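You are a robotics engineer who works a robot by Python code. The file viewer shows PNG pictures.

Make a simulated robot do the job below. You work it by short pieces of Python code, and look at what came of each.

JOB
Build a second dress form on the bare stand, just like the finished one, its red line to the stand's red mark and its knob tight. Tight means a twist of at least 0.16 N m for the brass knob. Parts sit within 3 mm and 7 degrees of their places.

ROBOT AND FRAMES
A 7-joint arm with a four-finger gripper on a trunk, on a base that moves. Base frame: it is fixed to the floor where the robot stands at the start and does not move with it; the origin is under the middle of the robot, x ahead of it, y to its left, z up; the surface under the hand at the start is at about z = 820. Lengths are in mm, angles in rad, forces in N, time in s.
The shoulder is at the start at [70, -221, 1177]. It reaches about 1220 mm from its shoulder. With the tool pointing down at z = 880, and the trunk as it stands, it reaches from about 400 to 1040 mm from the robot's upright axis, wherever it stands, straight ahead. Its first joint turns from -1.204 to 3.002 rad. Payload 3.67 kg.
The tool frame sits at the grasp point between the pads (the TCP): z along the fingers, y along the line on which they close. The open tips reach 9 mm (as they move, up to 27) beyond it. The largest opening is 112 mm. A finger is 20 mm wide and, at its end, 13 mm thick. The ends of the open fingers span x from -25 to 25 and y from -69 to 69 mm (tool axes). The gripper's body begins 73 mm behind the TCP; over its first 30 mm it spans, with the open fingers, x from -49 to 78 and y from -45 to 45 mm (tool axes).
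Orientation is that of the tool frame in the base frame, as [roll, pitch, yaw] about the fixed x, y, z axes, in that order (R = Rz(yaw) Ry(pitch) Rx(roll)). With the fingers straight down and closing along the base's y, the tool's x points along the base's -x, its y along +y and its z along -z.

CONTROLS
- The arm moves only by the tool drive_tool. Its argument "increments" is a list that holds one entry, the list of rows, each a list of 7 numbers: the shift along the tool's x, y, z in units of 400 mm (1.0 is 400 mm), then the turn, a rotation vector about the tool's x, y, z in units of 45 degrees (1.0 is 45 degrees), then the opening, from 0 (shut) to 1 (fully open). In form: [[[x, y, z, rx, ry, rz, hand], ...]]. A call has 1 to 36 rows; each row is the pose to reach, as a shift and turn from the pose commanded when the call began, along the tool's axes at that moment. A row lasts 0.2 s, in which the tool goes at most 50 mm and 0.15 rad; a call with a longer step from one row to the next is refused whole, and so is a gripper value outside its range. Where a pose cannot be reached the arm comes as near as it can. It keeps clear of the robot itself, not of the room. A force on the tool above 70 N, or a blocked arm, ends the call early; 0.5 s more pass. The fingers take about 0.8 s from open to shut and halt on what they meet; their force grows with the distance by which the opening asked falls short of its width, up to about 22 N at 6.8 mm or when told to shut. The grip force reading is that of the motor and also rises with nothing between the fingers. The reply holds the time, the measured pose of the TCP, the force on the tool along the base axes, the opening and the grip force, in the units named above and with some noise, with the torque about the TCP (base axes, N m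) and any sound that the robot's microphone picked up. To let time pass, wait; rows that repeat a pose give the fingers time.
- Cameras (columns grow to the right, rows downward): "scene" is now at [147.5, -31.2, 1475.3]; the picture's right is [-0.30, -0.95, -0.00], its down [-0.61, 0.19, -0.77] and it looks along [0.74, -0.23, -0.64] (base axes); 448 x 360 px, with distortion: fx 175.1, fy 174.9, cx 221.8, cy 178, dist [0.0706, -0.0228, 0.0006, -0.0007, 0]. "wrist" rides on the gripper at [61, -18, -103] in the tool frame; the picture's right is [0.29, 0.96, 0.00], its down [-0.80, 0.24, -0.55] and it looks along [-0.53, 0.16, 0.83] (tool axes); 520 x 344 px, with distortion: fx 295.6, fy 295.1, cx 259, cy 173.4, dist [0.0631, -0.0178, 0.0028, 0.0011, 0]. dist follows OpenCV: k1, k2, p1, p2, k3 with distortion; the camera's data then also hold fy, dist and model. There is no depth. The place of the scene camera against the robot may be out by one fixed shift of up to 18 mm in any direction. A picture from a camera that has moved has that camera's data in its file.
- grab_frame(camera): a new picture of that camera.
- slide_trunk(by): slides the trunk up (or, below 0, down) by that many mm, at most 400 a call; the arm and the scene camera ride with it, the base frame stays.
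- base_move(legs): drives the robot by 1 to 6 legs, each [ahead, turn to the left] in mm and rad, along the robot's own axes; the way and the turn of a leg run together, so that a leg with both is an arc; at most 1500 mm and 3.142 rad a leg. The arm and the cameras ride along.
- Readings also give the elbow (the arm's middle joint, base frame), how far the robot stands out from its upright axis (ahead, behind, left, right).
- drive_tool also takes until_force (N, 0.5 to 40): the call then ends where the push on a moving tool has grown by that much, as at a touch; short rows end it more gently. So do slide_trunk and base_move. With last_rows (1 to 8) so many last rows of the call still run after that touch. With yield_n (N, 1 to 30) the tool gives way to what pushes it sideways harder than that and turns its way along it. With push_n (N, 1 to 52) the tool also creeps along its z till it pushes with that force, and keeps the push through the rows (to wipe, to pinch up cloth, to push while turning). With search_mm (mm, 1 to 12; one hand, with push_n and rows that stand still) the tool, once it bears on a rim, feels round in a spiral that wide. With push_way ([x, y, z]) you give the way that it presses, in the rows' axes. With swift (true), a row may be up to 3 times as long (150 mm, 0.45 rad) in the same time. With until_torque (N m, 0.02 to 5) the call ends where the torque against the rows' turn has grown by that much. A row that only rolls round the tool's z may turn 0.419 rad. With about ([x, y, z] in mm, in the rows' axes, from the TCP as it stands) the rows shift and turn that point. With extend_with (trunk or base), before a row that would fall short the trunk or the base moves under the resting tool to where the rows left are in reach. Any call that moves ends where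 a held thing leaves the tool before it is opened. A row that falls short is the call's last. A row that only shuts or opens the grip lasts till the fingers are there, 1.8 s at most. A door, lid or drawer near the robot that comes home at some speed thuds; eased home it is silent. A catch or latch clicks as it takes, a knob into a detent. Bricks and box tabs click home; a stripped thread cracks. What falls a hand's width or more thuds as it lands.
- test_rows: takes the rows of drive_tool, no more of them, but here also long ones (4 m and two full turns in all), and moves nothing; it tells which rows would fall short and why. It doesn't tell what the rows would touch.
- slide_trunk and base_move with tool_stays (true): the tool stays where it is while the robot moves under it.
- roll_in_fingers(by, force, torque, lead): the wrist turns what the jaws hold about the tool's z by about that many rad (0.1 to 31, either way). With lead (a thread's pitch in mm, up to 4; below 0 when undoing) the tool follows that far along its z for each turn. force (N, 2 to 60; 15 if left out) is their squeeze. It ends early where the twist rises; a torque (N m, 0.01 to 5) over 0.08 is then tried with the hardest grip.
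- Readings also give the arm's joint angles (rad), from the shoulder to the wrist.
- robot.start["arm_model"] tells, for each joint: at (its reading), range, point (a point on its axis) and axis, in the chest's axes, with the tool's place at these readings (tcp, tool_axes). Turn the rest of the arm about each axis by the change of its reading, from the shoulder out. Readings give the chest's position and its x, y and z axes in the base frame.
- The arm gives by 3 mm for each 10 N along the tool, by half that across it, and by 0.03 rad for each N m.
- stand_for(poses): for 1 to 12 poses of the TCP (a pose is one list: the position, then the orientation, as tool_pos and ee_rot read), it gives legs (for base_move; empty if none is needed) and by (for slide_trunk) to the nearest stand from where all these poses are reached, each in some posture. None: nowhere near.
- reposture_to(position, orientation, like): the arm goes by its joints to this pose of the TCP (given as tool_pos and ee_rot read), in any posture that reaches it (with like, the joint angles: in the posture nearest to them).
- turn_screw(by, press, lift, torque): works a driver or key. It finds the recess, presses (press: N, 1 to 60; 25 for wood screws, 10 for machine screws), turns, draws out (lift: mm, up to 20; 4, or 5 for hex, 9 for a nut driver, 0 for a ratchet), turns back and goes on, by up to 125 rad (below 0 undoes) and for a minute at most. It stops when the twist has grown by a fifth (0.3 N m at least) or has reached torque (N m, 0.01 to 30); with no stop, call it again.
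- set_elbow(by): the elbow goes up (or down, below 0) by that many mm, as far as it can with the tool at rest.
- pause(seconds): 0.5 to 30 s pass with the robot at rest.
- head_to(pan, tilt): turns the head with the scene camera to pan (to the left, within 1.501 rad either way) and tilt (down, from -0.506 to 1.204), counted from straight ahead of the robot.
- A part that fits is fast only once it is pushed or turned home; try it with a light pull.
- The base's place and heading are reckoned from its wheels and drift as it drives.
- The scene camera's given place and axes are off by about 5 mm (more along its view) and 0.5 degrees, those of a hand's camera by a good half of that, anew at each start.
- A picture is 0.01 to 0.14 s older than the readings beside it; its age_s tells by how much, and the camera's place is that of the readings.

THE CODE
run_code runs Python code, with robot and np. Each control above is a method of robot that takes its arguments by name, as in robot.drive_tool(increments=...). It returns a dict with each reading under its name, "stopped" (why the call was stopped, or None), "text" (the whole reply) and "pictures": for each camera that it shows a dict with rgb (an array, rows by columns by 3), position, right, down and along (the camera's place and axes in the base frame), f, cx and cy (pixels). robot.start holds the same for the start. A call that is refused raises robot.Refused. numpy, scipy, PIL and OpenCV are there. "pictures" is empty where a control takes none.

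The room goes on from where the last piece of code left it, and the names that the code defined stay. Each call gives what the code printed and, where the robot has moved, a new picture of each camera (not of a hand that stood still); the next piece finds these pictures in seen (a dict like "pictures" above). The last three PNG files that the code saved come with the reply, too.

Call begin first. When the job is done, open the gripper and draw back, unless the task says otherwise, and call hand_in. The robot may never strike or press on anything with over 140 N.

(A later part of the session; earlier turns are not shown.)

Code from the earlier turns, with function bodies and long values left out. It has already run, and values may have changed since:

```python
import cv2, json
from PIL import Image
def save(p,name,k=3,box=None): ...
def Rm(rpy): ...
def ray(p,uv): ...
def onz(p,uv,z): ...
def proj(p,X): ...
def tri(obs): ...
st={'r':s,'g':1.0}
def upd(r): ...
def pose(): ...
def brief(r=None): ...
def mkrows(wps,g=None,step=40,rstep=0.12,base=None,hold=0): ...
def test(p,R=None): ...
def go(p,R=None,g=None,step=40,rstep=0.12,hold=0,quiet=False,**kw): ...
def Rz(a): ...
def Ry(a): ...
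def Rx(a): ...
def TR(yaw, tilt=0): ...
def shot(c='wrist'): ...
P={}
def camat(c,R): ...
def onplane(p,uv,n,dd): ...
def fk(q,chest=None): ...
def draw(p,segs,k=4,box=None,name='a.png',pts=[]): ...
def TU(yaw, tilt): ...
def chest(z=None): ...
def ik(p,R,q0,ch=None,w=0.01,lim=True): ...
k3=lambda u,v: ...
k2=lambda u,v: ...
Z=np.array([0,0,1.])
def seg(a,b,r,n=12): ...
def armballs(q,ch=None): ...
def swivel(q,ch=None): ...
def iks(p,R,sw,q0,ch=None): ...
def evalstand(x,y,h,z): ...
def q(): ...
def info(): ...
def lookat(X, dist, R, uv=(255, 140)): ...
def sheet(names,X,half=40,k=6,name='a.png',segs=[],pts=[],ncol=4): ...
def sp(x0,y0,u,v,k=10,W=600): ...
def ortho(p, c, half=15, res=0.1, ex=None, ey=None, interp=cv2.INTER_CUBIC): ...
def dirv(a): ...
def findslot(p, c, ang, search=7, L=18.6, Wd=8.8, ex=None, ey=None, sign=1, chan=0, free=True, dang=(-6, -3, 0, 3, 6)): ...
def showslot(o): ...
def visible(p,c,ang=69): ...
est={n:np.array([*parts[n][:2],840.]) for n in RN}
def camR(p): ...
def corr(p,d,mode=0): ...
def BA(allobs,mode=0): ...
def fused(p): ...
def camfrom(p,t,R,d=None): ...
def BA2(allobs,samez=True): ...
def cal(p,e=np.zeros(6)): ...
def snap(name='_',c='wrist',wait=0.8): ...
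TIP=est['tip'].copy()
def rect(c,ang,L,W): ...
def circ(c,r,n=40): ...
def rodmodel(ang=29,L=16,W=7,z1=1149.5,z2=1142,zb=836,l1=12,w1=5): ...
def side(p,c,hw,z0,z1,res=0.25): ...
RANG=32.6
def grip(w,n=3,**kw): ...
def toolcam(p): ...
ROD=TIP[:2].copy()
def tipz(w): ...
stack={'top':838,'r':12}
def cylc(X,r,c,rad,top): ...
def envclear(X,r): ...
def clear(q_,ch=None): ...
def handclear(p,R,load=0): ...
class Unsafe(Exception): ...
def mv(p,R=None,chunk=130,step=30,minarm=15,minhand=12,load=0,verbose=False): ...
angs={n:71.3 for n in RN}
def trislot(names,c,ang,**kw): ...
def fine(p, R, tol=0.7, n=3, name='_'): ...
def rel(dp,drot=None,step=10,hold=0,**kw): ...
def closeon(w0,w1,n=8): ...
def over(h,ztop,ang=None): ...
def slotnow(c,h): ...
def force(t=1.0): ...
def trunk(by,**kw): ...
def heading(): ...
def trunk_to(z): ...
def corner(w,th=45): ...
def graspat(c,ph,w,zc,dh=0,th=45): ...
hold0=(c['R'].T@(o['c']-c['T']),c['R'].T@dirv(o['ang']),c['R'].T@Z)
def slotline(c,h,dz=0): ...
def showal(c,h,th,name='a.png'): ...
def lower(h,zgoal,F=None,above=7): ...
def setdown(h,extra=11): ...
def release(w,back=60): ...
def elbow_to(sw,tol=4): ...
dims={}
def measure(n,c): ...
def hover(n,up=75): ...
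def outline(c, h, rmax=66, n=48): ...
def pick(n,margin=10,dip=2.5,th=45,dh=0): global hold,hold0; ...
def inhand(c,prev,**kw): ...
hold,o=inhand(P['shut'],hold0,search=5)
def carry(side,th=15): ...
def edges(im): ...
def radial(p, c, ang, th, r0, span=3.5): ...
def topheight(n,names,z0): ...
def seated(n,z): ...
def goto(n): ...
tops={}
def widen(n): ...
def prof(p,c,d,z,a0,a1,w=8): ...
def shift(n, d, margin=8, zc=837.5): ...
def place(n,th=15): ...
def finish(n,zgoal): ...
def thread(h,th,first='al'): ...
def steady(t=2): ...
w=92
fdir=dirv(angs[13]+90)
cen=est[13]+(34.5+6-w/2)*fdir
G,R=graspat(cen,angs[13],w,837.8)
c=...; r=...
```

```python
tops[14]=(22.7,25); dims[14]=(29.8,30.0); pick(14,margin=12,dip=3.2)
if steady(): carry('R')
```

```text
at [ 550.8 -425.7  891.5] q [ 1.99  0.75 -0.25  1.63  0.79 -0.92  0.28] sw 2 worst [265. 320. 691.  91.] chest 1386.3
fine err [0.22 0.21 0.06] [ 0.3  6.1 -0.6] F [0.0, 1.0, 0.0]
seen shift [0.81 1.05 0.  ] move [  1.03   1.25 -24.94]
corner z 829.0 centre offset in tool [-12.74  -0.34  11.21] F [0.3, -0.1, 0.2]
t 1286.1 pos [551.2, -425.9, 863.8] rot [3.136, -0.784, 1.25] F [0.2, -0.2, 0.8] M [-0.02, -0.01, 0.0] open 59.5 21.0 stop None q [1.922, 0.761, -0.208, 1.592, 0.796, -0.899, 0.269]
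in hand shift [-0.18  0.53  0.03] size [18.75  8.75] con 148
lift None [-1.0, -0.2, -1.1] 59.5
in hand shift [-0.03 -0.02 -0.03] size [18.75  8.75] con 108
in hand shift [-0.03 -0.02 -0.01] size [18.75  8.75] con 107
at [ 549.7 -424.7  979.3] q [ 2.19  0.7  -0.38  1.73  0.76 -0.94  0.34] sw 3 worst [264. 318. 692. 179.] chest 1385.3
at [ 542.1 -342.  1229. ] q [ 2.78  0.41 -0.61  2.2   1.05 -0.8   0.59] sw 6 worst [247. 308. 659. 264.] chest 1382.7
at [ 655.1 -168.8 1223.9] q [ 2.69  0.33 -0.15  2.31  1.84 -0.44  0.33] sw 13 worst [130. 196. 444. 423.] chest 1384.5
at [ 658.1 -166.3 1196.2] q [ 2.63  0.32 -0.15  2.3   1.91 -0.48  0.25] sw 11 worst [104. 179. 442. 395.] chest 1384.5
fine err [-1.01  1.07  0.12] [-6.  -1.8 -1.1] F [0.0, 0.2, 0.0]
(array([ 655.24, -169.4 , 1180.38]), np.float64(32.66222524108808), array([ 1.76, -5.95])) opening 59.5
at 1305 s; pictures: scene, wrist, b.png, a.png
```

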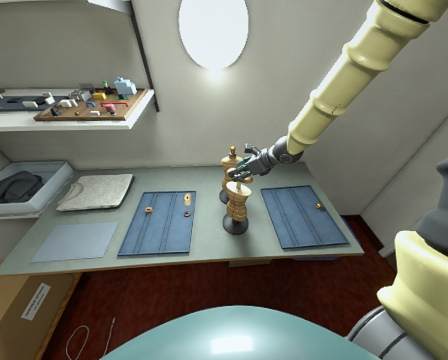

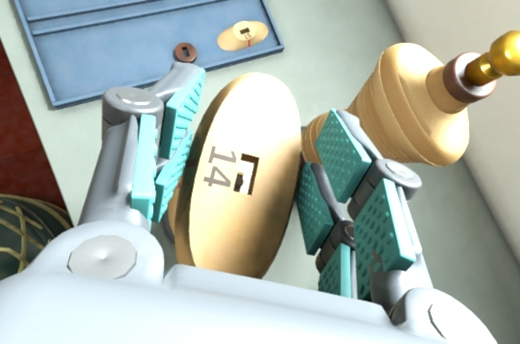

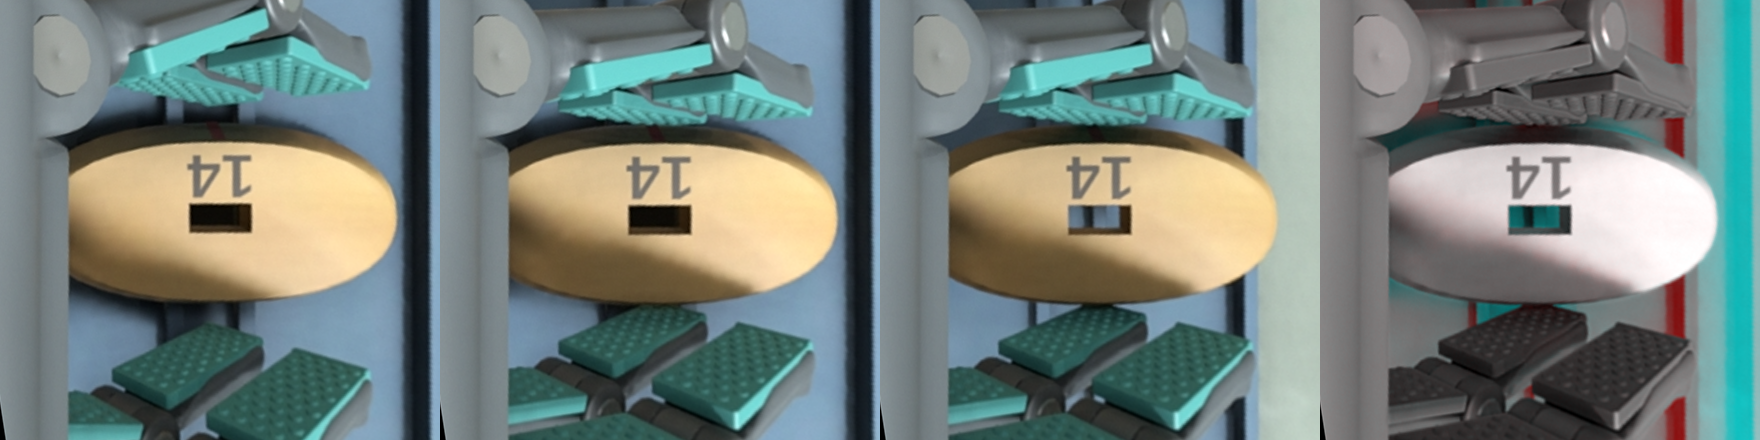

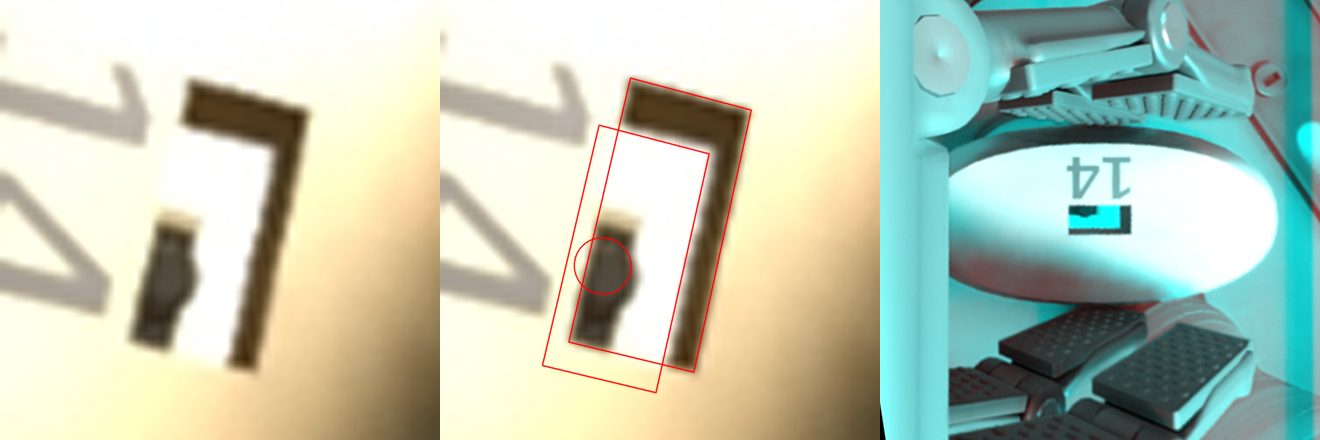

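```python
place(14)
trunk_to(1385); grip(112)
mv([630,-20,1230],TU(45,45)); mv([700,170,1120],TU(50,45)); elbow_to(12)
e15=onz(P['sp2'],(394,112),840.5); print(e15)
R=TU(20,45); t=lookat(e15,230,R,(240,150)); print(t); mv([780,130,1030],R); mv(t,R); snap('s15a')
R=TU(-23,45); t=lookat(e15,200,R,(240,170)); mv(t,R); snap('s15b')
save(np.hstack([P['s15a']['rgb'][40:280,110:380],P['s15b']['rgb'][40:280,110:380]]),'a.png',3)
```

```text
thread False [ 0.7 -0.1  0.1] [-0.01 -0.03  0.  ] (array([ 654.11, -167.73, 1152.33]), np.float64(32.76620331230673), array([ 1.88, -6.47]))
lower None [1.8 0.7 0.2] [ 653.08 -168.38 1116.66]
eased [0.45 0.17]
set True [ 1.7 -1.3  1.8] [0.03 0.   0.02] goal 1110.0 got 1112.7
at [ 628.8  -19.7 1230.4] q [ 2.69  0.19  0.06  2.39  1.93 -0.47  0.29] sw 11 worst [129. 223. 359. 411.] chest 1383.2
at [ 701.6  172.3 1118.9] q [ 2.4  -0.19  0.28  2.17  2.33 -0.58  0.17] sw 3 worst [150. 236. 213. 319.] chest 1383.4
swivel 3 clear [176. 263. 213. 319.] elbow [469.1, 1.5, 1741.0] chest z 1383.4
[918.33  23.72 840.5 ]
[886.63  12.14 945.14]
Traceback (most recent call last):
  File "code89", line 6, in <module>
    R=TU(20,45); t=lookat(e15,230,R,(240,150)); print(t); mv([780,130,1030],R); mv(t,R); snap('s15a')
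                                                          ~~^^^^^^^^^^^^^^^^^^
  File "code33", line 31, in mv
    if 'every row' not in tx: raise Unsafe(tx)
                              ^^^^^^^^^^^^^^^^
Unsafe: would fall short: row 5 (row 5: the arm would meet the robot's body; short by 23.0 mm and 0.105 rad; another posture of the arm reaches the last pose; with extend_with the robot looks for a place from which the rows are in reach)
at 1330 s; pictures: scene, wrist, c.png
```

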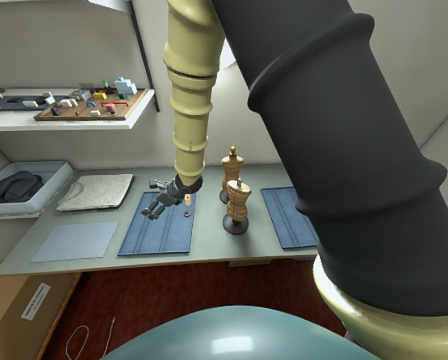

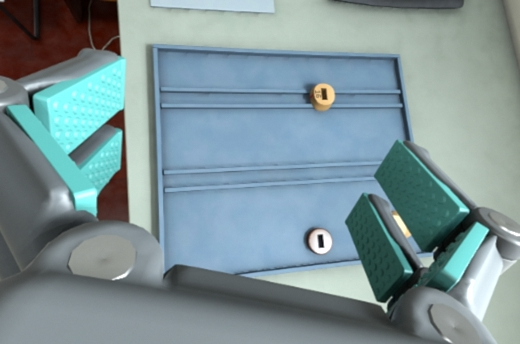

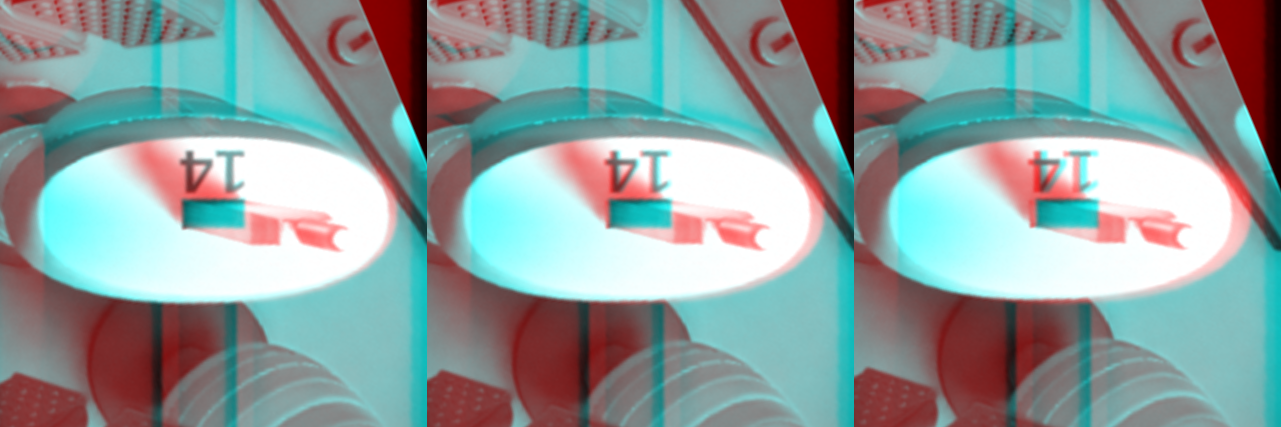

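```python
r=upd(robot.set_elbow(by=-25)); info(); print(q())
for R in (TU(100,20),):
    print(test([760,100,1060],R))
mv([760,110,1060],TU(100,20),verbose=True)
R=TU(157,0); t=lookat(e15,240,R,(255,130)); print(t); mv(t,R,verbose=True); snap('s15a')
save(P['s15a']['rgb'][20:260,110:400],'a.png',4)
```

```text
swivel 20 clear [177. 264. 214. 319.] elbow [486.7, -119.8, 1712.6] chest z 1385.2
[ 2.32  0.04  0.43  2.17  2.6  -0.41 -0.27]
every row is in reach
[ 731.2  138.4 1089.6] [ 2.09  0.35  0.69  1.96  2.11  0.24 -0.41] 44 [154. 192. 174. 308.] [156. 196. 173. 307.]
[ 758.8  110.  1060.9] [ 1.91  0.39  0.88  1.75  2.16  0.75 -0.93] 55 [151. 157. 118. 293.] [155. 158. 118. 292.]
at [ 758.8  110.  1060.9] q [ 1.91  0.39  0.88  1.75  2.16  0.75 -0.93] sw 55 worst [151. 157. 118. 293.] chest 1384.1
[880.09  30.91 954.81]
[ 818.1   72.  1007.1] [ 1.81  0.33  0.89  1.54  2.06  0.92 -1.45] 55 [132. 118. 109. 244.] [133. 116. 111. 246.]
[881.2  30.9 954.2] [ 1.72  0.27  0.88  1.36  1.9   0.97 -1.94] 54 [110.  85. 132. 196.] [112.  86. 133. 195.]
at [881.2  30.9 954.2] q [ 1.72  0.27  0.88  1.36  1.9   0.97 -1.94] sw 54 worst [110.  85. 109. 196.] chest 1383.0
at 1338 s; pictures: scene, wrist, a.png
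```

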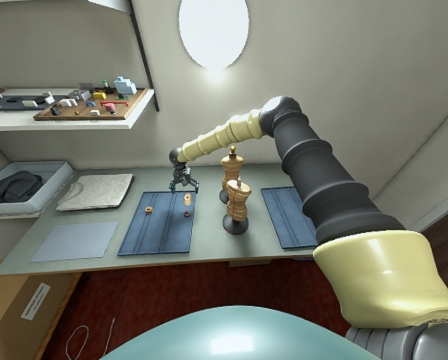

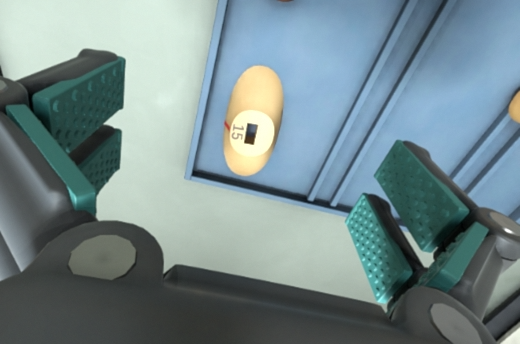

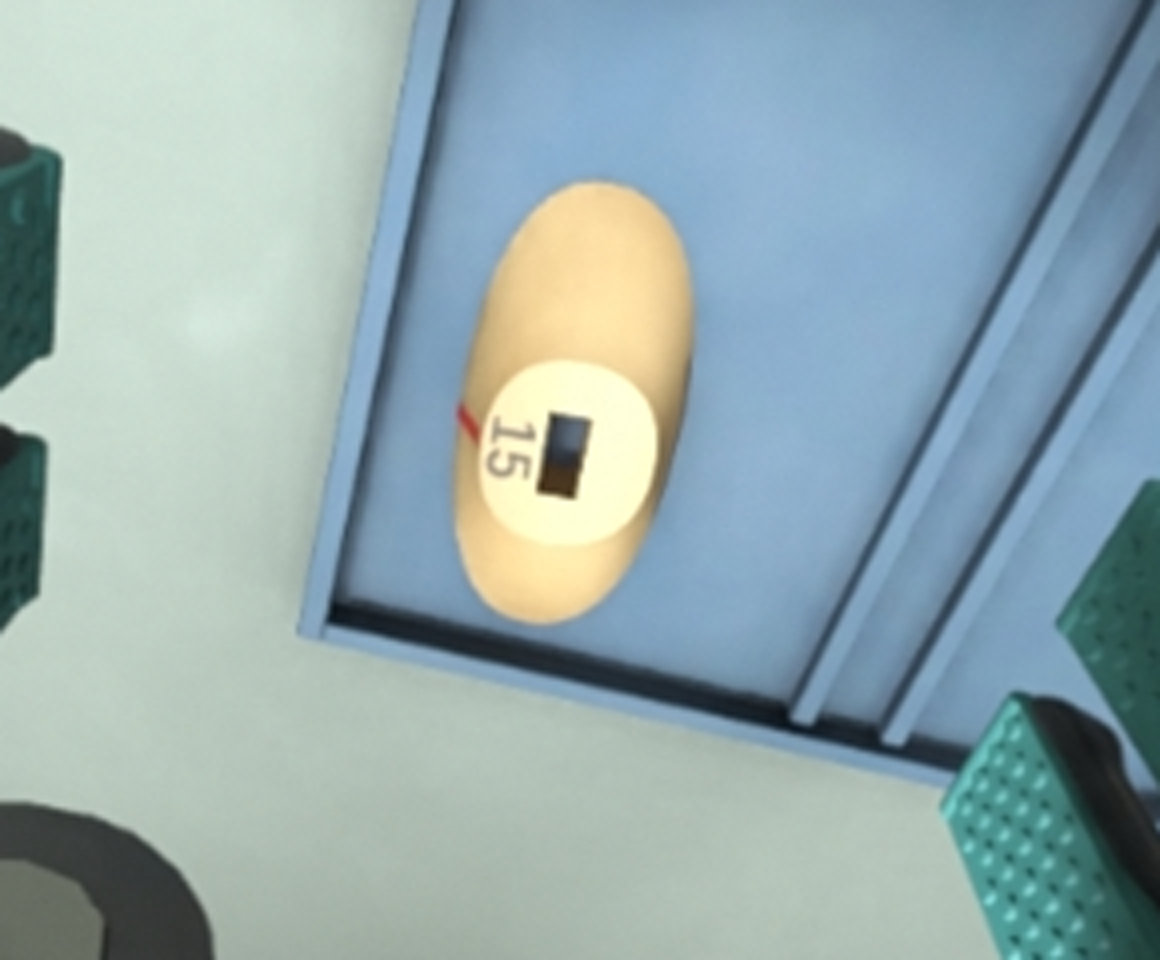

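```python
elbow_to(25); print(q())
R=TU(157,0); mv(e15+[0,0,65]+0*dirv(157),R,verbose=True); snap('s15b')
est[15],angs[15]=trislot(['s15a','s15b'],e15,157,dang=range(-12,13,3))
ims=[]
for nm in ('s15a','s15b'):
  for z in (840.5,825.5):
    im=np.ascontiguousarray(ortho(P[nm],[*est[15][:2],z],60,0.3,dirv(angs[15]-180),dirv(angs[15]+90)))
    for v in (-25,-20,20,25,40,45,50): y=int(200+v/0.3); cv2.line(im,(170,y),(230,y),(255,0,0),1); cv2.putText(im,str(v),(232,y+4),0,0.4,(255,0,0))
    ims.append(im)
Image.fromarray(np.hstack(ims)).save('a.png')
```

```text
swivel 26 clear [161. 119. 131. 195.] elbow [583.9, -129.4, 1522.6] chest z 1384.2
[ 1.9   0.04  0.46  1.36  2.43  0.71 -2.17]
[920.   24.4 905.5] [ 1.77  0.02  0.48  1.17  2.42  0.76 -2.23] 28 [137.  97. 153. 146.] [137.  96. 155. 146.]
at [920.   24.4 905.5] q [ 1.77  0.02  0.48  1.17  2.42  0.76 -2.23] sw 28 worst [137.  97. 153. 146.] chest 1384.1
[923.13  22.73 837.5 ] [array([-0.1, -0. ]), array([0.1, 0. ])] [(np.float64(163.0), np.float64(18.7), np.float64(8.5)), (np.float64(163.0), np.float64(18.9), np.float64(8.6))]
at 1342 s; pictures: scene, wrist, a.png
```

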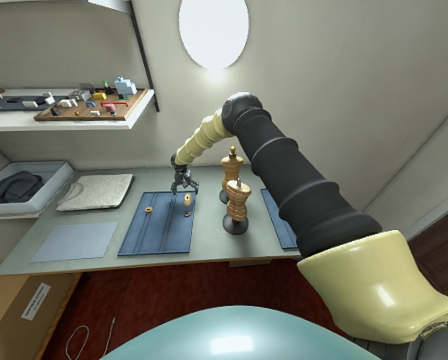

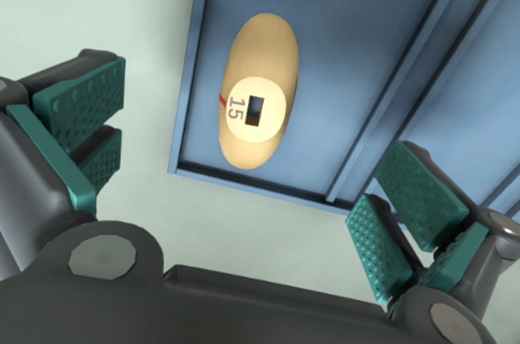

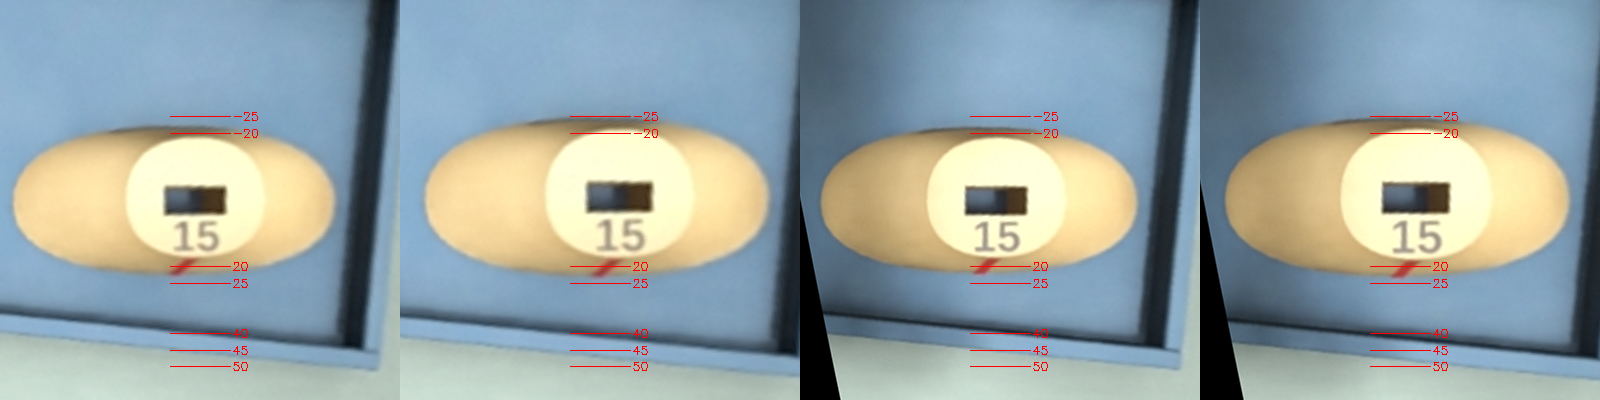

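```python
o=findslot(P['s15b'],[*est[15][:2],840.8],163); est[15]=o['c']; angs[15]=o['ang']; print(o['c'],o['ang'])
w=80; fdir=dirv(angs[15]+90); R=TU(angs[15],0)
G=np.r_[(est[15]+(26-w/2)*fdir)[:2],837.3+tipz(w)]
grip(w); mv(G+[0,0,22],R); c=fine(G+[0,0,15],R,n=2); info()
r=rel(G-c['T'],step=2,until_force=3.5); brief()
if not r['stopped']:
    r=rel(-24*fdir,step=1.5,until_force=4); brief()
    rel(4*fdir,step=2); rel([0,0,30],step=6)
    c=snap('s15c'); o=findslot(c,est[15]-16*fdir,angs[15],search=10,dang=range(-12,13,3)); print(o['c'],o['ang'],o['con']); est[15]=o['c']; angs[15]=o['ang']
    Image.fromarray(ortho(c,est[15],65,0.25,dirv(angs[15]-180),dirv(angs[15]+90))).save('a.png')
```

```text
[921.82  22.86 840.8 ] 162.98926787117142
at [924.8  36.4 879.8] q [ 1.72  0.    0.48  1.11  2.41  0.77 -2.33] sw 29 worst [127.  99. 159. 120.] chest 1381.2
fine err [ 0.3  -0.76 -0.07] [ 2.8  1.4 -0.9] F [1.4, 0.3, 0.1]
swivel 29 clear [123.  97. 164. 113.] elbow [606.7, -113.7, 1423.5] chest z 1381.9
t 1346.9 pos [926.7, 34.9, 858.6] rot [-3.139, 0.002, 2.846] F [0.8, 0.3, -0.1] M [-0.02, 0.02, 0.0] open 80.1 0.1 stop None q [1.682, 0.002, 0.489, 1.082, 2.398, 0.764, -2.335]
t 1350.6 pos [934.0, 57.7, 857.9] rot [-3.138, 0.0, 2.846] F [0.8, -1.2, 0.1] M [0.02, 0.01, 0.02] open 80.1 0.8 stop None q [1.663, -0.026, 0.506, 1.037, 2.395, 0.792, -2.325]
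[927.71  37.53 840.8 ] 162.98847474765023 127.29222
at 1354 s; pictures: scene, wrist, a.png
```

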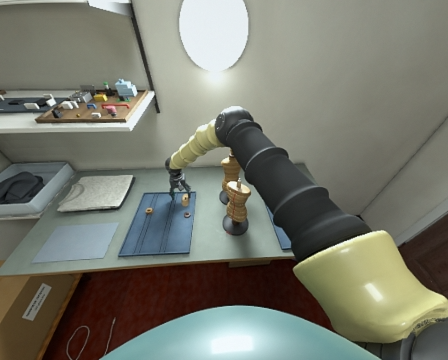

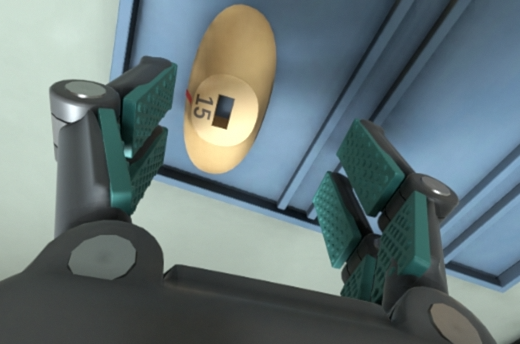

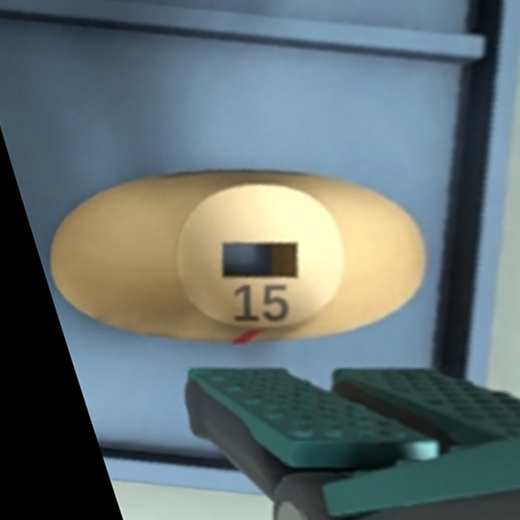

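```python
P['hov15']=P['s15c']
def vpick(n,cen_off,w,wo,zfloor,ang,touch=True,squeeze=10,ztip=None,**kw):
    global hold,hold0
    R=TU(ang,0); fdir=dirv(angs[n]+90); G=np.r_[(est[n]+cen_off*fdir)[:2],(zfloor if touch else ztip)+tipz(w)]
    grip(wo); mv(G+[0,0,28],R); c=fine(G+[0,0,22],R,n=2,name='pre0')
    o=findslot(c,est[n],angs[n],search=4,**kw); d=(o['c']-est[n])*[1,1,0]; e=G+d-c['T']; print('seen shift',d,'move',e)
    r=rel(e+([0,0,3] if touch else [0,0,0]),step=2.5,until_force=3.5)
    if r['stopped']: brief(); raise Unsafe('touched on the way down')
    if touch:
        r=rel([0,0,-7],step=0.7,until_force=3.5); print('floor',bool(r['stopped']),r['tool_pos'][2]-tipz(wo),force(0.5))
    c=snap('pre',wait=0.5); o=findslot(c,est[n],angs[n],search=4,**kw)
    print('tip z',round(c['T'][2]-tipz(w),1),'centre in tool',(c['R'].T@(o['c']+cen_off*fdir-c['T'])))
    hold0=(c['R'].T@(o['c']-c['T']),c['R'].T@dirv(o['ang']),c['R'].T@Z)
    r=closeon(wo,w-squeeze); brief()
    c=snap('shut',wait=0.5); hold,o1=inhand(c,hold0,search=5,**kw)
    r=rel([0,0,12],step=2); brief()
    c=snap('lift',wait=0.5); h2,o2=inhand(c,hold,search=5,**kw)
    a,b=outline(P['shut'],hold),outline(P['lift'],hold)
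    Image.fromarray(np.hstack([outline(P['pre'],hold),a,b,np.dstack([a[...,0],b[...,0],b[...,0]])])).save('b.png')
vpick(15,-0.9,47,56,825.5,angs[15])
```

```text
at [929.2  39.5 879.1] q [ 1.69  0.01  0.51  1.09  2.38  0.78 -2.32] sw 31 worst [126.  98. 158. 120.] chest 1392.3
fine err [-0.16  0.09 -0.23] [ 0.3 -0.6 -0.6] F [0.3, 0.0, 0.1]
seen shift [-0.03 -0.62  0.  ] move [ -0.2   -0.53 -22.23]
floor True 826.9052498068887 (array([-0.2,  0.2,  2. ]), array([-0.04,  0.04, -0.02]))
tip z 825.4 centre in tool [ 0.44 -0.09 10.69]
t 1365.0 pos [927.9, 38.9, 853.1] rot [-3.141, 0.001, 2.844] F [-0.8, 0.8, 2.4] M [0.01, 0.0, 0.0] open 46.1 21.6 stop None q [1.651, 0.003, 0.508, 1.052, 2.374, 0.771, -2.332]
in hand shift [-0.12 -0.25  0.24] size [18.75  8.75] con 77
t 1367.0 pos [927.6, 38.3, 863.6] rot [-3.141, 0.001, 2.844] F [0.3, 0.6, 0.3] M [0.02, -0.01, 0.04] open 46.1 21.3 stop None q [1.669, 0.009, 0.513, 1.07, 2.37, 0.777, -2.325]
in hand shift [-0.06  0.02  0.01] size [18.75  8.75] con 97
at 1368 s; pictures: scene, wrist, b.png
```

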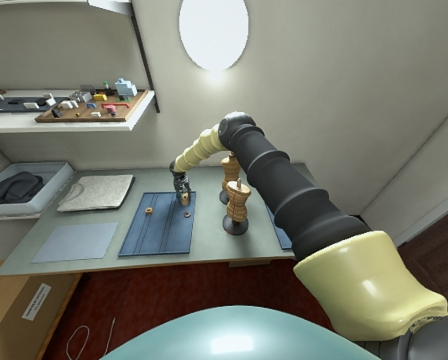

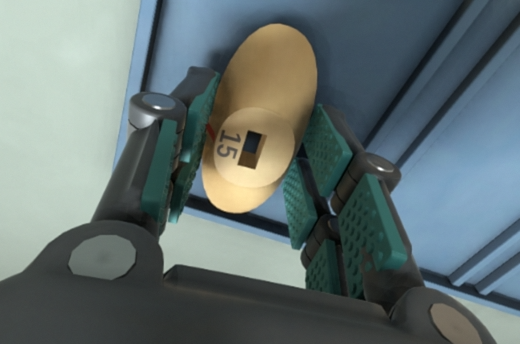

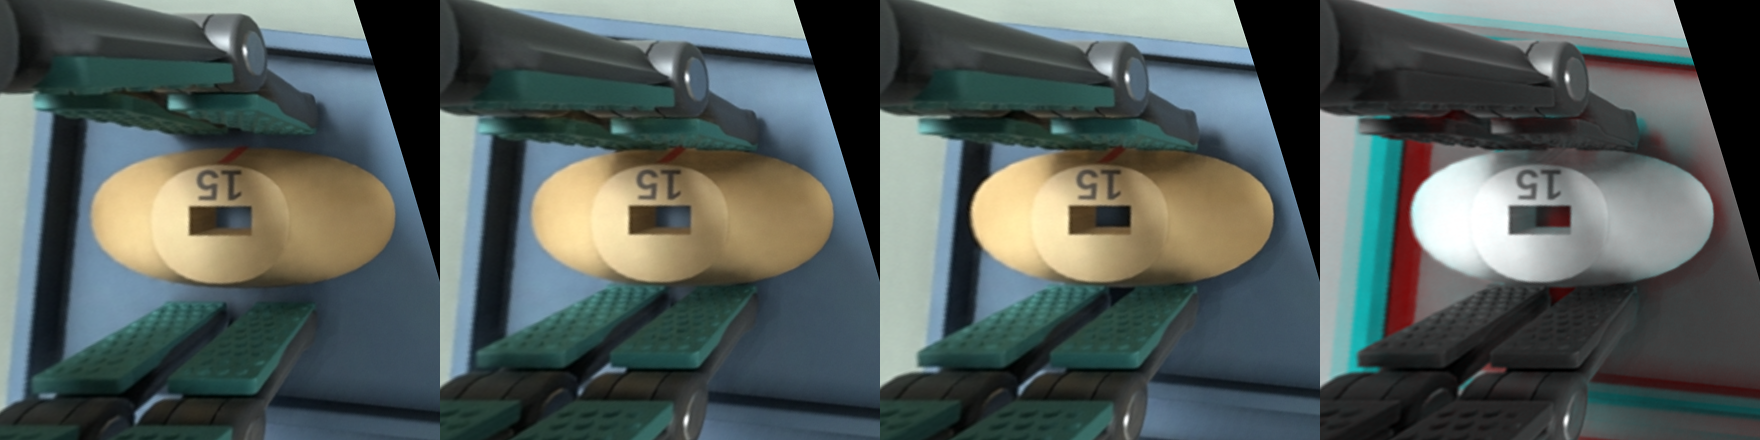

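```python
def align(th,nfine=3):
    T,R=over(hold,1161.5+th+4); mv(T,R,minhand=-40); c=fine(T,R,n=nfine,tol=0.9,name='al'); print(slotnow(c,hold),'opening',c['open'])
    a,b=outline(P['shut'],hold),outline(c,hold)
    uv=np.round(proj(c,c['T']+c['R']@hold[0])).astype(int); box=(uv[0]-31,uv[1]-31,uv[0]+32,uv[1]+32)
    i1,i2=[draw(c,sg,7,box,None)[:440,:440] for sg in ([],[slotline(c,hold),slotline(c,hold,th),circ(TIP,2.2)])]
    Image.fromarray(np.hstack([i1,i2,np.dstack([a[...,0],b[...,0],b[...,0]])])).save('a.png')
if steady(6):
    p0=pose()[0]; mv([p0[0],p0[1],930],step=15); mv([790,60,1020],TU(140,0),step=20,load=55)
    if steady(0.5):
        mv([660,20,1215],TU(90,0),step=20,load=55,verbose=True)
        T,R=over(hold,1161.5+15+30); mv(T,R,step=20,minhand=0,verbose=True); align(15)
```

```text
in hand shift [-0.03  0.02 -0.01] size [18.75  8.75] con 92
at [927.1  38.6 931.8] q [ 1.77  0.04  0.53  1.16  2.37  0.81 -2.31] sw 32 worst [152. 109. 130. 171.] chest 1390.3
at [ 789.1   61.5 1020.3] q [ 2.1   0.01  0.44  1.67  2.42  0.6  -1.72] sw 23 worst [162. 141.  98. 214.] chest 1389.4
in hand shift [0.03 0.02 0.01] size [18.75  8.75] con 125
[ 726.6   40.  1119.2] [ 2.31  0.09  0.45  1.89  2.43  0.62 -1.27] 22 [166. 192. 140. 357.] [167. 194. 140. 358.]
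[ 661.4   19.  1213. ] [ 2.52  0.18  0.47  2.06  2.48  0.68 -0.85] 23 [208. 245. 203. 452.] [211. 248. 203. 455.]
at [ 661.4   19.  1213. ] q [ 2.52  0.18  0.47  2.06  2.48  0.68 -0.85] sw 23 worst [166. 192. 140. 357.] chest 1388.6
[ 657.2  -74.2 1216.5] [ 2.57  0.27  0.33  2.08  2.45  0.68 -0.49] 23 [160. 195. 268. 456.] [157. 193. 270. 455.]
[ 653.7 -168.  1215.9] [ 2.6   0.39  0.21  2.06  2.44  0.71 -0.14] 25 [141. 163. 348. 456.] [142. 164. 348. 457.]
at [ 653.7 -168.  1215.9] q [ 2.6   0.39  0.21  2.06  2.44  0.71 -0.14] sw 25 worst [141. 163. 268. 456.] chest 1389.3
at [ 656.  -171.  1190.6] q [ 2.56  0.39  0.2   2.06  2.41  0.66 -0.13] sw 25 worst [115. 142. 350. 430.] chest 1387.9
fine err [-0.02  0.18  0.62] [ 1.9 -1.5 -4.1] F [0.1, -0.1, -1.5]
(array([ 654.26, -168.63, 1179.88]), np.float64(32.83691598100944), array([1.48, 1.87])) opening 45.6
at 1390 s; pictures: scene, wrist, a.png
```

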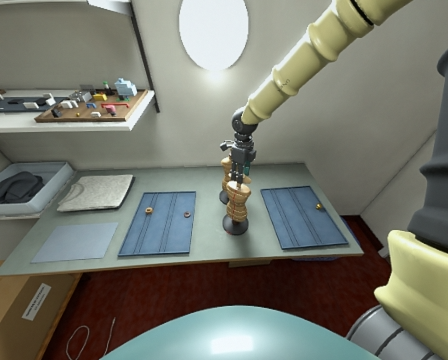

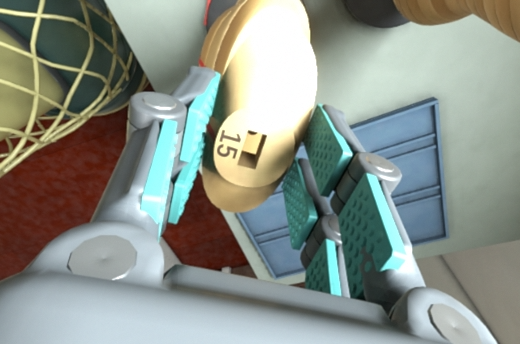

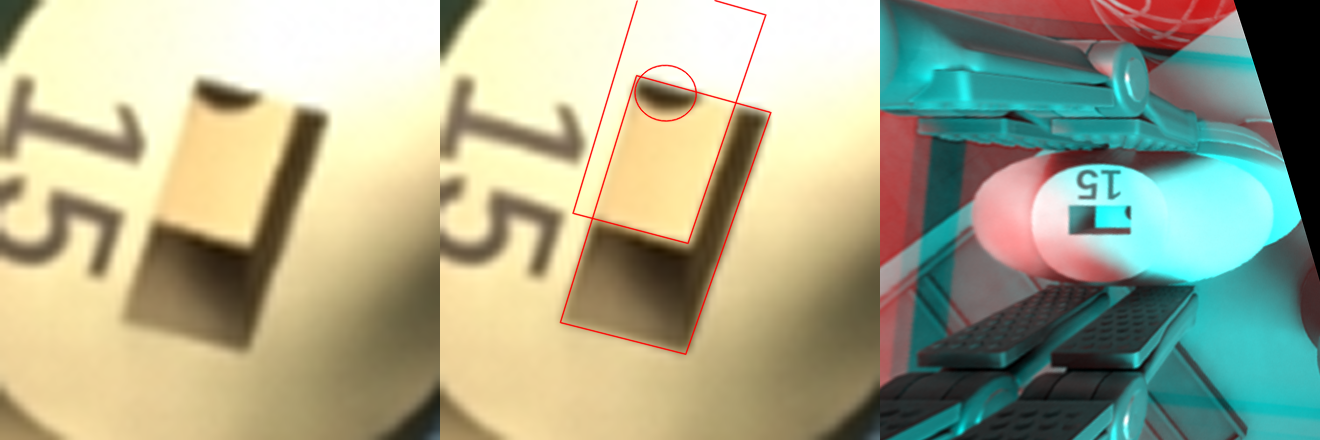

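```python
def vplace(n,th,wo):
    zgoal=stack['top']+th
    ok,F,c=thread(hold,th) if zgoal<1137+th else (True,None,None)
    if not ok: raise Unsafe('thread stopped')
    c=snap('lo',wait=0); z=slotnow(c,hold)[0][2]
    if z-zgoal>9: rel([0,0,zgoal+6-z],step=2,until_force=5); c=snap('lo',wait=0.5); z=slotnow(c,hold)[0][2]
    for i in range(2):
        r=rel([0,0,zgoal-z-2.5],step=0.8,until_force=3.5); F,M=force(0.6); c=snap('sd',wait=0); z=slotnow(c,hold)[0][2]
        print('set',bool(r['stopped']),F,M,'goal',zgoal,'got',round(z,1))
        if z<zgoal+1.5 or F[2]>0.8: break
    if abs(z-zgoal)>4: raise Unsafe('height off')
    closeon(st['r']['opening'],wo,n=4); snap('rel',wait=0.5); rel([0,0,70],step=12,until_force=8); stack.update(top=zgoal); P[f'after{n}']=snap('after',wait=0.5)
vplace(15,15,70)
```

```text
thread True [0.6 0.1 0.7] [-0.01  0.02  0.01] (array([ 654.19, -169.48, 1159.75]), np.float64(32.8921436573162), array([-2.98,  1.42]))
thread False [-0.3 -1.  -0.4] [ 0.02 -0.02  0.  ] (array([ 653.04, -167.12, 1152.89]), np.float64(32.92522744142375), array([-2.23, -0.03]))
set True [-0.1  0.4  1.2] [0.   0.03 0.  ] goal 1125.0 got 1136.8
Traceback (most recent call last):
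  File "code95", line 14, in <module>
    vplace(15,15,70)
    ~~~~~~^^^^^^^^^^
  File "code95", line 12, in vplace
    if abs(z-zgoal)>4: raise Unsafe('height off')
                       ^^^^^^^^^^^^^^^^^^^^^^^^^^
Unsafe: height off
at 1403 s; pictures: scene, wrist
```

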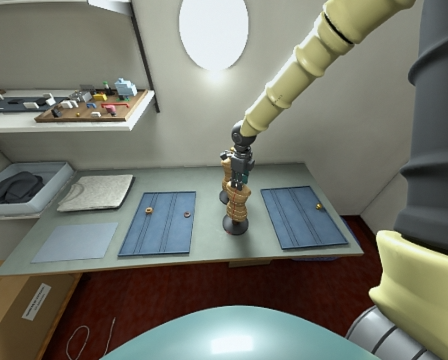

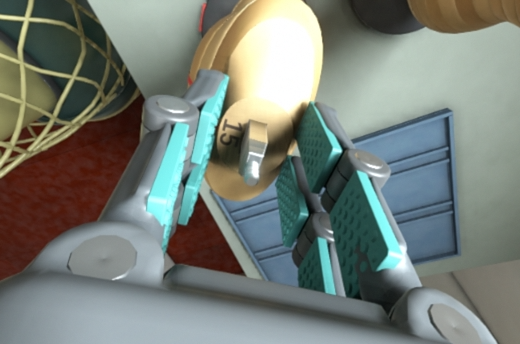

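```python
print([(n,P[n]['open'],P[n]['T'][2].round(1)) for n in ('al','th','lo','sd')]); brief()
closeon(st['r']['opening'],70,n=5); rel([0,0,70],step=12,until_force=8); P['after15']=snap('after',wait=0.5)
ref=ortho(P['hov15'],est[15],64,0.3,dirv(angs[15]),dirv(angs[15]-90))[...,0]
ims=[ortho(P['after15'],[*ROD,1125+dz],64,0.3,dirv(RANG),dirv(RANG-90))[...,0] for dz in (-2,0,2)]
Image.fromarray(np.hstack([np.dstack([ref,b,b]) for b in ims])).save('c.png')
save(np.hstack([P[n]['rgb'][0:260,130:380] for n in ('th','lo','sd')]),'a.png',2)
```

```text
[('al', 45.6, np.float64(1190.6)), ('th', 36.8, np.float64(1163.6)), ('lo', 37.5, np.float64(1147.8)), ('sd', 37.9, np.float64(1147.4))]
t 1402.6 pos [653.7, -169.9, 1147.8] rot [3.141, -0.002, 0.572] F [-0.1, 0.4, 1.2] M [0.0, 0.03, 0.0] open 37.9 2.7 stop None q [2.487, 0.36, 0.182, 2.066, 2.367, 0.579, -0.091]
at 1408 s; pictures: scene, wrist, c.png, a.png
```

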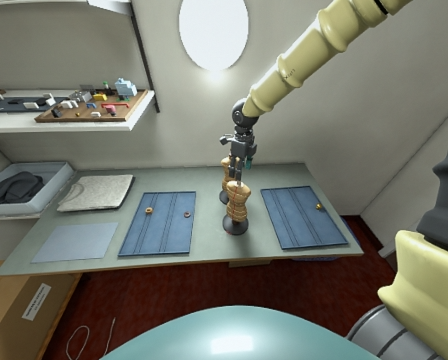

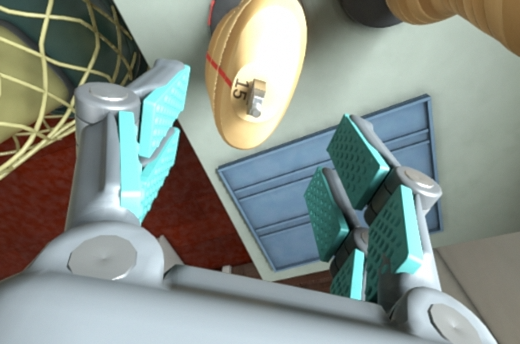

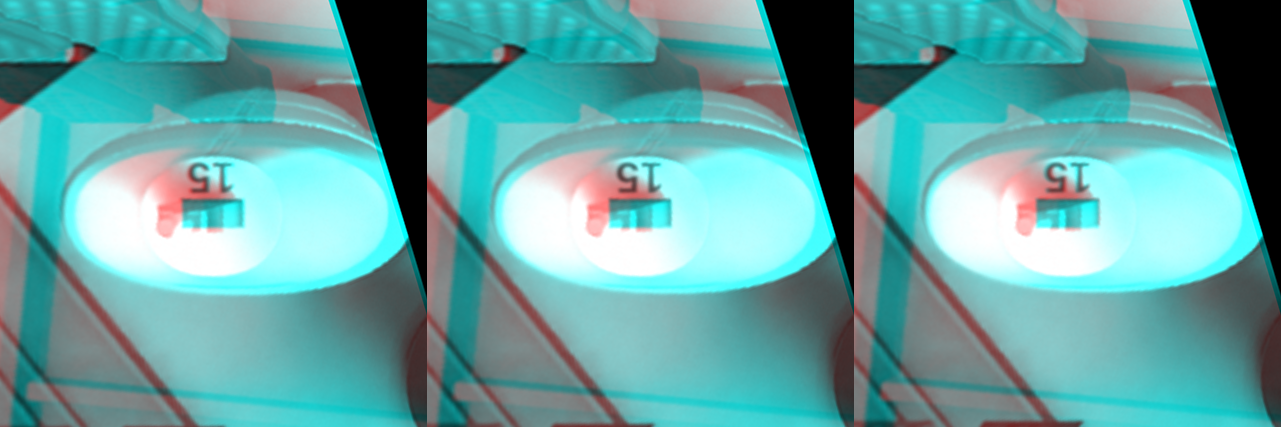

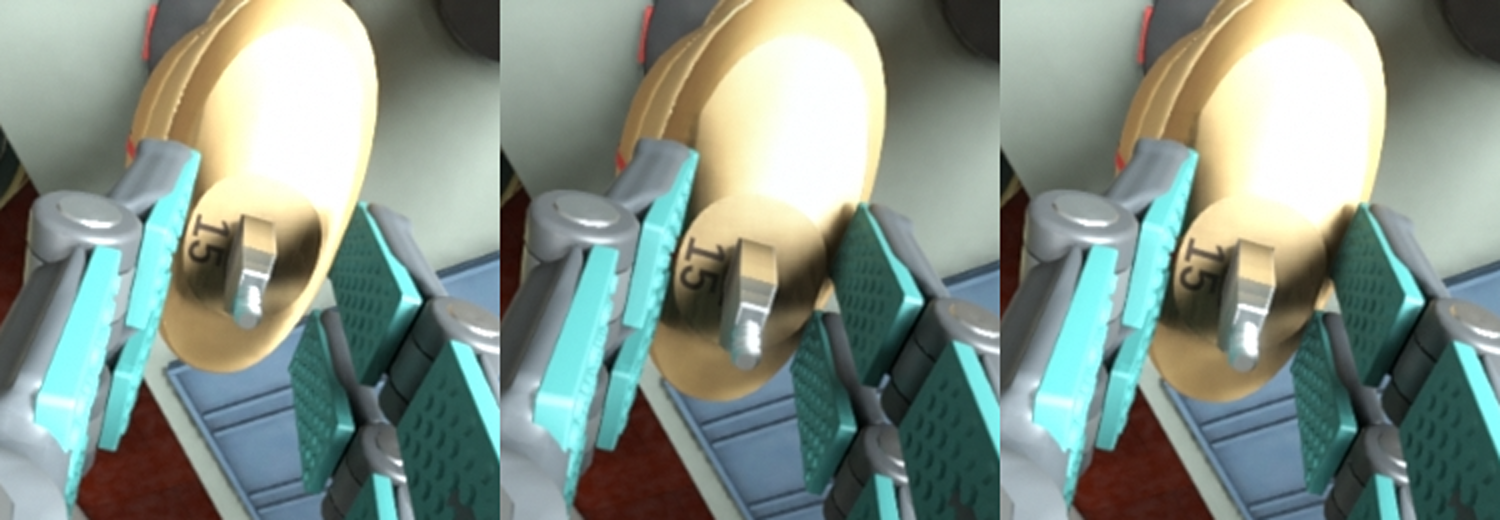

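```python
stack['top']=1125; grip(70)
mv([660,20,1215],TU(60,0)); mv([740,150,1000],TU(67,0),verbose=True); elbow_to(25)
mv([922,246,915],TU(67.5,0),verbose=True); c=snap('hov16')
o=findslot(c,[*est[16][:2],847.7],67.5); est[16]=o['c']; angs[16]=o['ang']; print(o['c'],o['ang'],o['L'],o['W'])
ims=[]
for z in (847.7,832.7):
    im=np.ascontiguousarray(ortho(c,[*est[16][:2],z],40,0.16,dirv(angs[16]-180),dirv(angs[16]+90)))
    for v in (-20,-15,15,20): y=int(250+v/0.16); cv2.line(im,(220,y),(280,y),(255,0,0),1); cv2.putText(im,str(v),(282,y+4),0,0.4,(255,0,0))
    ims.append(im)
Image.fromarray(np.hstack(ims)).save('a.png')
```

```text
at [ 659.7   19.  1216. ] q [ 2.5   0.23  0.52  2.06  2.38  0.73 -0.25] sw 27 worst [158. 194. 203. 455.] chest 1389.6
[ 686.1   63.1 1143.7] [ 2.36  0.12  0.53  1.98  2.36  0.65 -0.23] 25 [185. 237. 156. 384.] [184. 236. 157. 384.]
[ 714.   107.8 1070.6] [ 2.22  0.01  0.52  1.87  2.33  0.58 -0.21] 24 [186. 250. 114. 312.] [186. 250. 114. 312.]
[ 741.   150.  1000.6] [ 2.08 -0.09  0.52  1.73  2.3   0.56 -0.21] 24 [218. 266. 104. 240.] [218. 265. 104. 240.]
at [ 741.   150.  1000.6] q [ 2.08 -0.09  0.52  1.73  2.3   0.56 -0.21] sw 24 worst [185. 237. 104. 240.] chest 1389.1
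swivel 24 clear [218. 266. 104. 240.] elbow [560.4, -57.2, 1616.4] chest z 1389.1
[829.4 196.  957.3] [ 1.9  -0.14  0.56  1.4   2.34  0.71 -0.32] 29 [237. 260.  56. 197.] [237. 260.  55. 198.]
[920.8 247.9 914.1] [ 1.66 -0.22  0.64  0.95  2.33  0.92 -0.46] 37 [217. 250.  46. 154.] [223. 255.  45. 155.]
at [920.8 247.9 914.1] q [ 1.66 -0.22  0.64  0.95  2.33  0.92 -0.46] sw 37 worst [217. 250.  46. 154.] chest 1388.8
[921.79 247.07 847.7 ] 67.49396660504723 18.403107396339045 8.499848613705385
at 1420 s; pictures: scene, wrist, a.png
```

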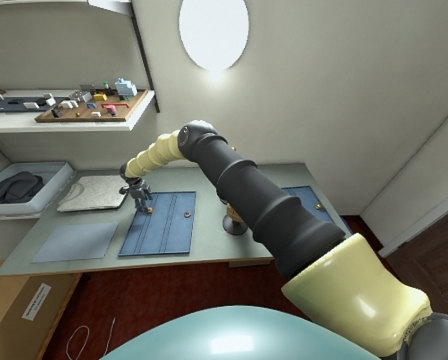

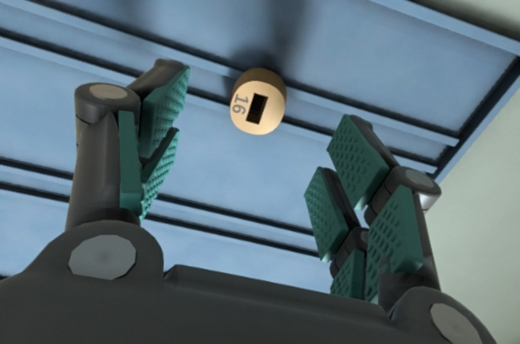

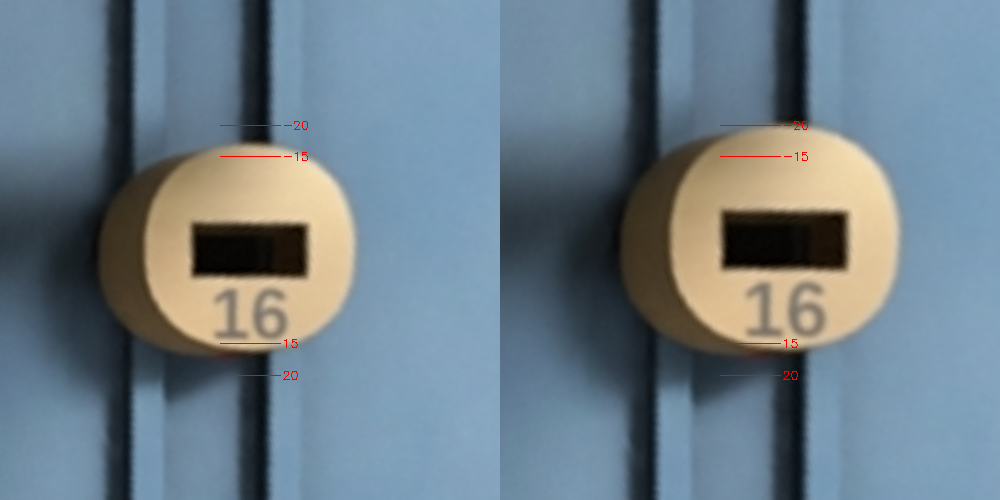

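```python
vpick(16,-0.6,35,50,0,angs[16],touch=False,ztip=834.3,squeeze=12)
if steady(2):
    p0=pose()[0]; mv([p0[0],p0[1],900],step=15); mv([730,150,950],TU(67,0)); mv([660,60,1080],TU(60,0),load=25); mv([650,10,1215],TU(50,0),load=25)
    T,R=over(hold,1161.5+15+30); mv(T,R,minhand=0); align(15)
```

```text
at [923.7 246.3 887.8] q [ 1.62 -0.22  0.64  0.9   2.31  0.92 -0.47] sw 38 worst [201. 242.  65. 129.] chest 1389.5
fine err [ 0.53  0.36 -0.86] [ 1.   6.7 -5. ] F [0.8, 0.8, 0.2]
seen shift [ 0.21 -0.41  0.  ] move [  0.74  -0.05 -22.86]
tip z 834.0 centre in tool [ 0.36 -0.36 13.11]
t 1429.1 pos [923.3, 246.9, 860.9] rot [3.138, -0.001, 1.184] F [-0.8, -0.5, -0.1] M [0.0, 0.02, 0.02] open 34.7 21.0 stop None q [1.567, -0.232, 0.632, 0.862, 2.29, 0.906, -0.476]
in hand shift [-0.53  0.12 -0.  ] size [18.75  8.75] con 80
t 1431.2 pos [922.5, 246.1, 872.4] rot [3.138, -0.001, 1.184] F [-0.4, -0.4, -0.5] M [0.01, -0.02, 0.03] open 34.7 21.2 stop None q [1.588, -0.227, 0.639, 0.885, 2.29, 0.908, -0.468]
in hand shift [-0.   -0.06 -0.52] size [18.75  8.75] con 70
in hand shift [-0.   -0.06 -0.53] size [18.75  8.75] con 74
at [922.3 247.5 901.6] q [ 1.64 -0.21  0.66  0.93  2.29  0.92 -0.45] sw 39 worst [208. 245.  56. 142.] chest 1390.1
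at [730.8 150.7 949. ] q [ 2.   -0.09  0.51  1.72  2.2   0.53 -0.12] sw 25 worst [197. 245.  75. 167.] chest 1389.8
at [ 661.1   58.8 1079.5] q [ 2.3   0.08  0.48  2.04  2.21  0.51 -0.04] sw 23 worst [140. 232. 145. 254.] chest 1386.9
at [ 651.    10.9 1215.1] q [ 2.5   0.26  0.51  2.08  2.36  0.73 -0.07] sw 28 worst [165. 230. 202. 388.] chest 1389.9
at [ 655.1 -168.1 1219.5] q [ 2.59  0.45  0.26  2.06  2.34  0.76 -0.07] sw 30 worst [147. 168. 274. 458.] chest 1390.2
at [ 655.8 -170.2 1193.7] q [ 2.55  0.43  0.24  2.07  2.32  0.7  -0.05] sw 28 worst [120. 148. 347. 435.] chest 1390.6
fine err [ 0.27 -0.29 -0.12] [-0.6  3.8  2.5] F [-1.0, 0.5, 0.1]
(array([ 654.04, -168.13, 1180.62]), np.float64(32.457354696550965), array([-3.78, -0.61])) opening 34.7
at 1447 s; pictures: scene, wrist, b.png, a.png
```

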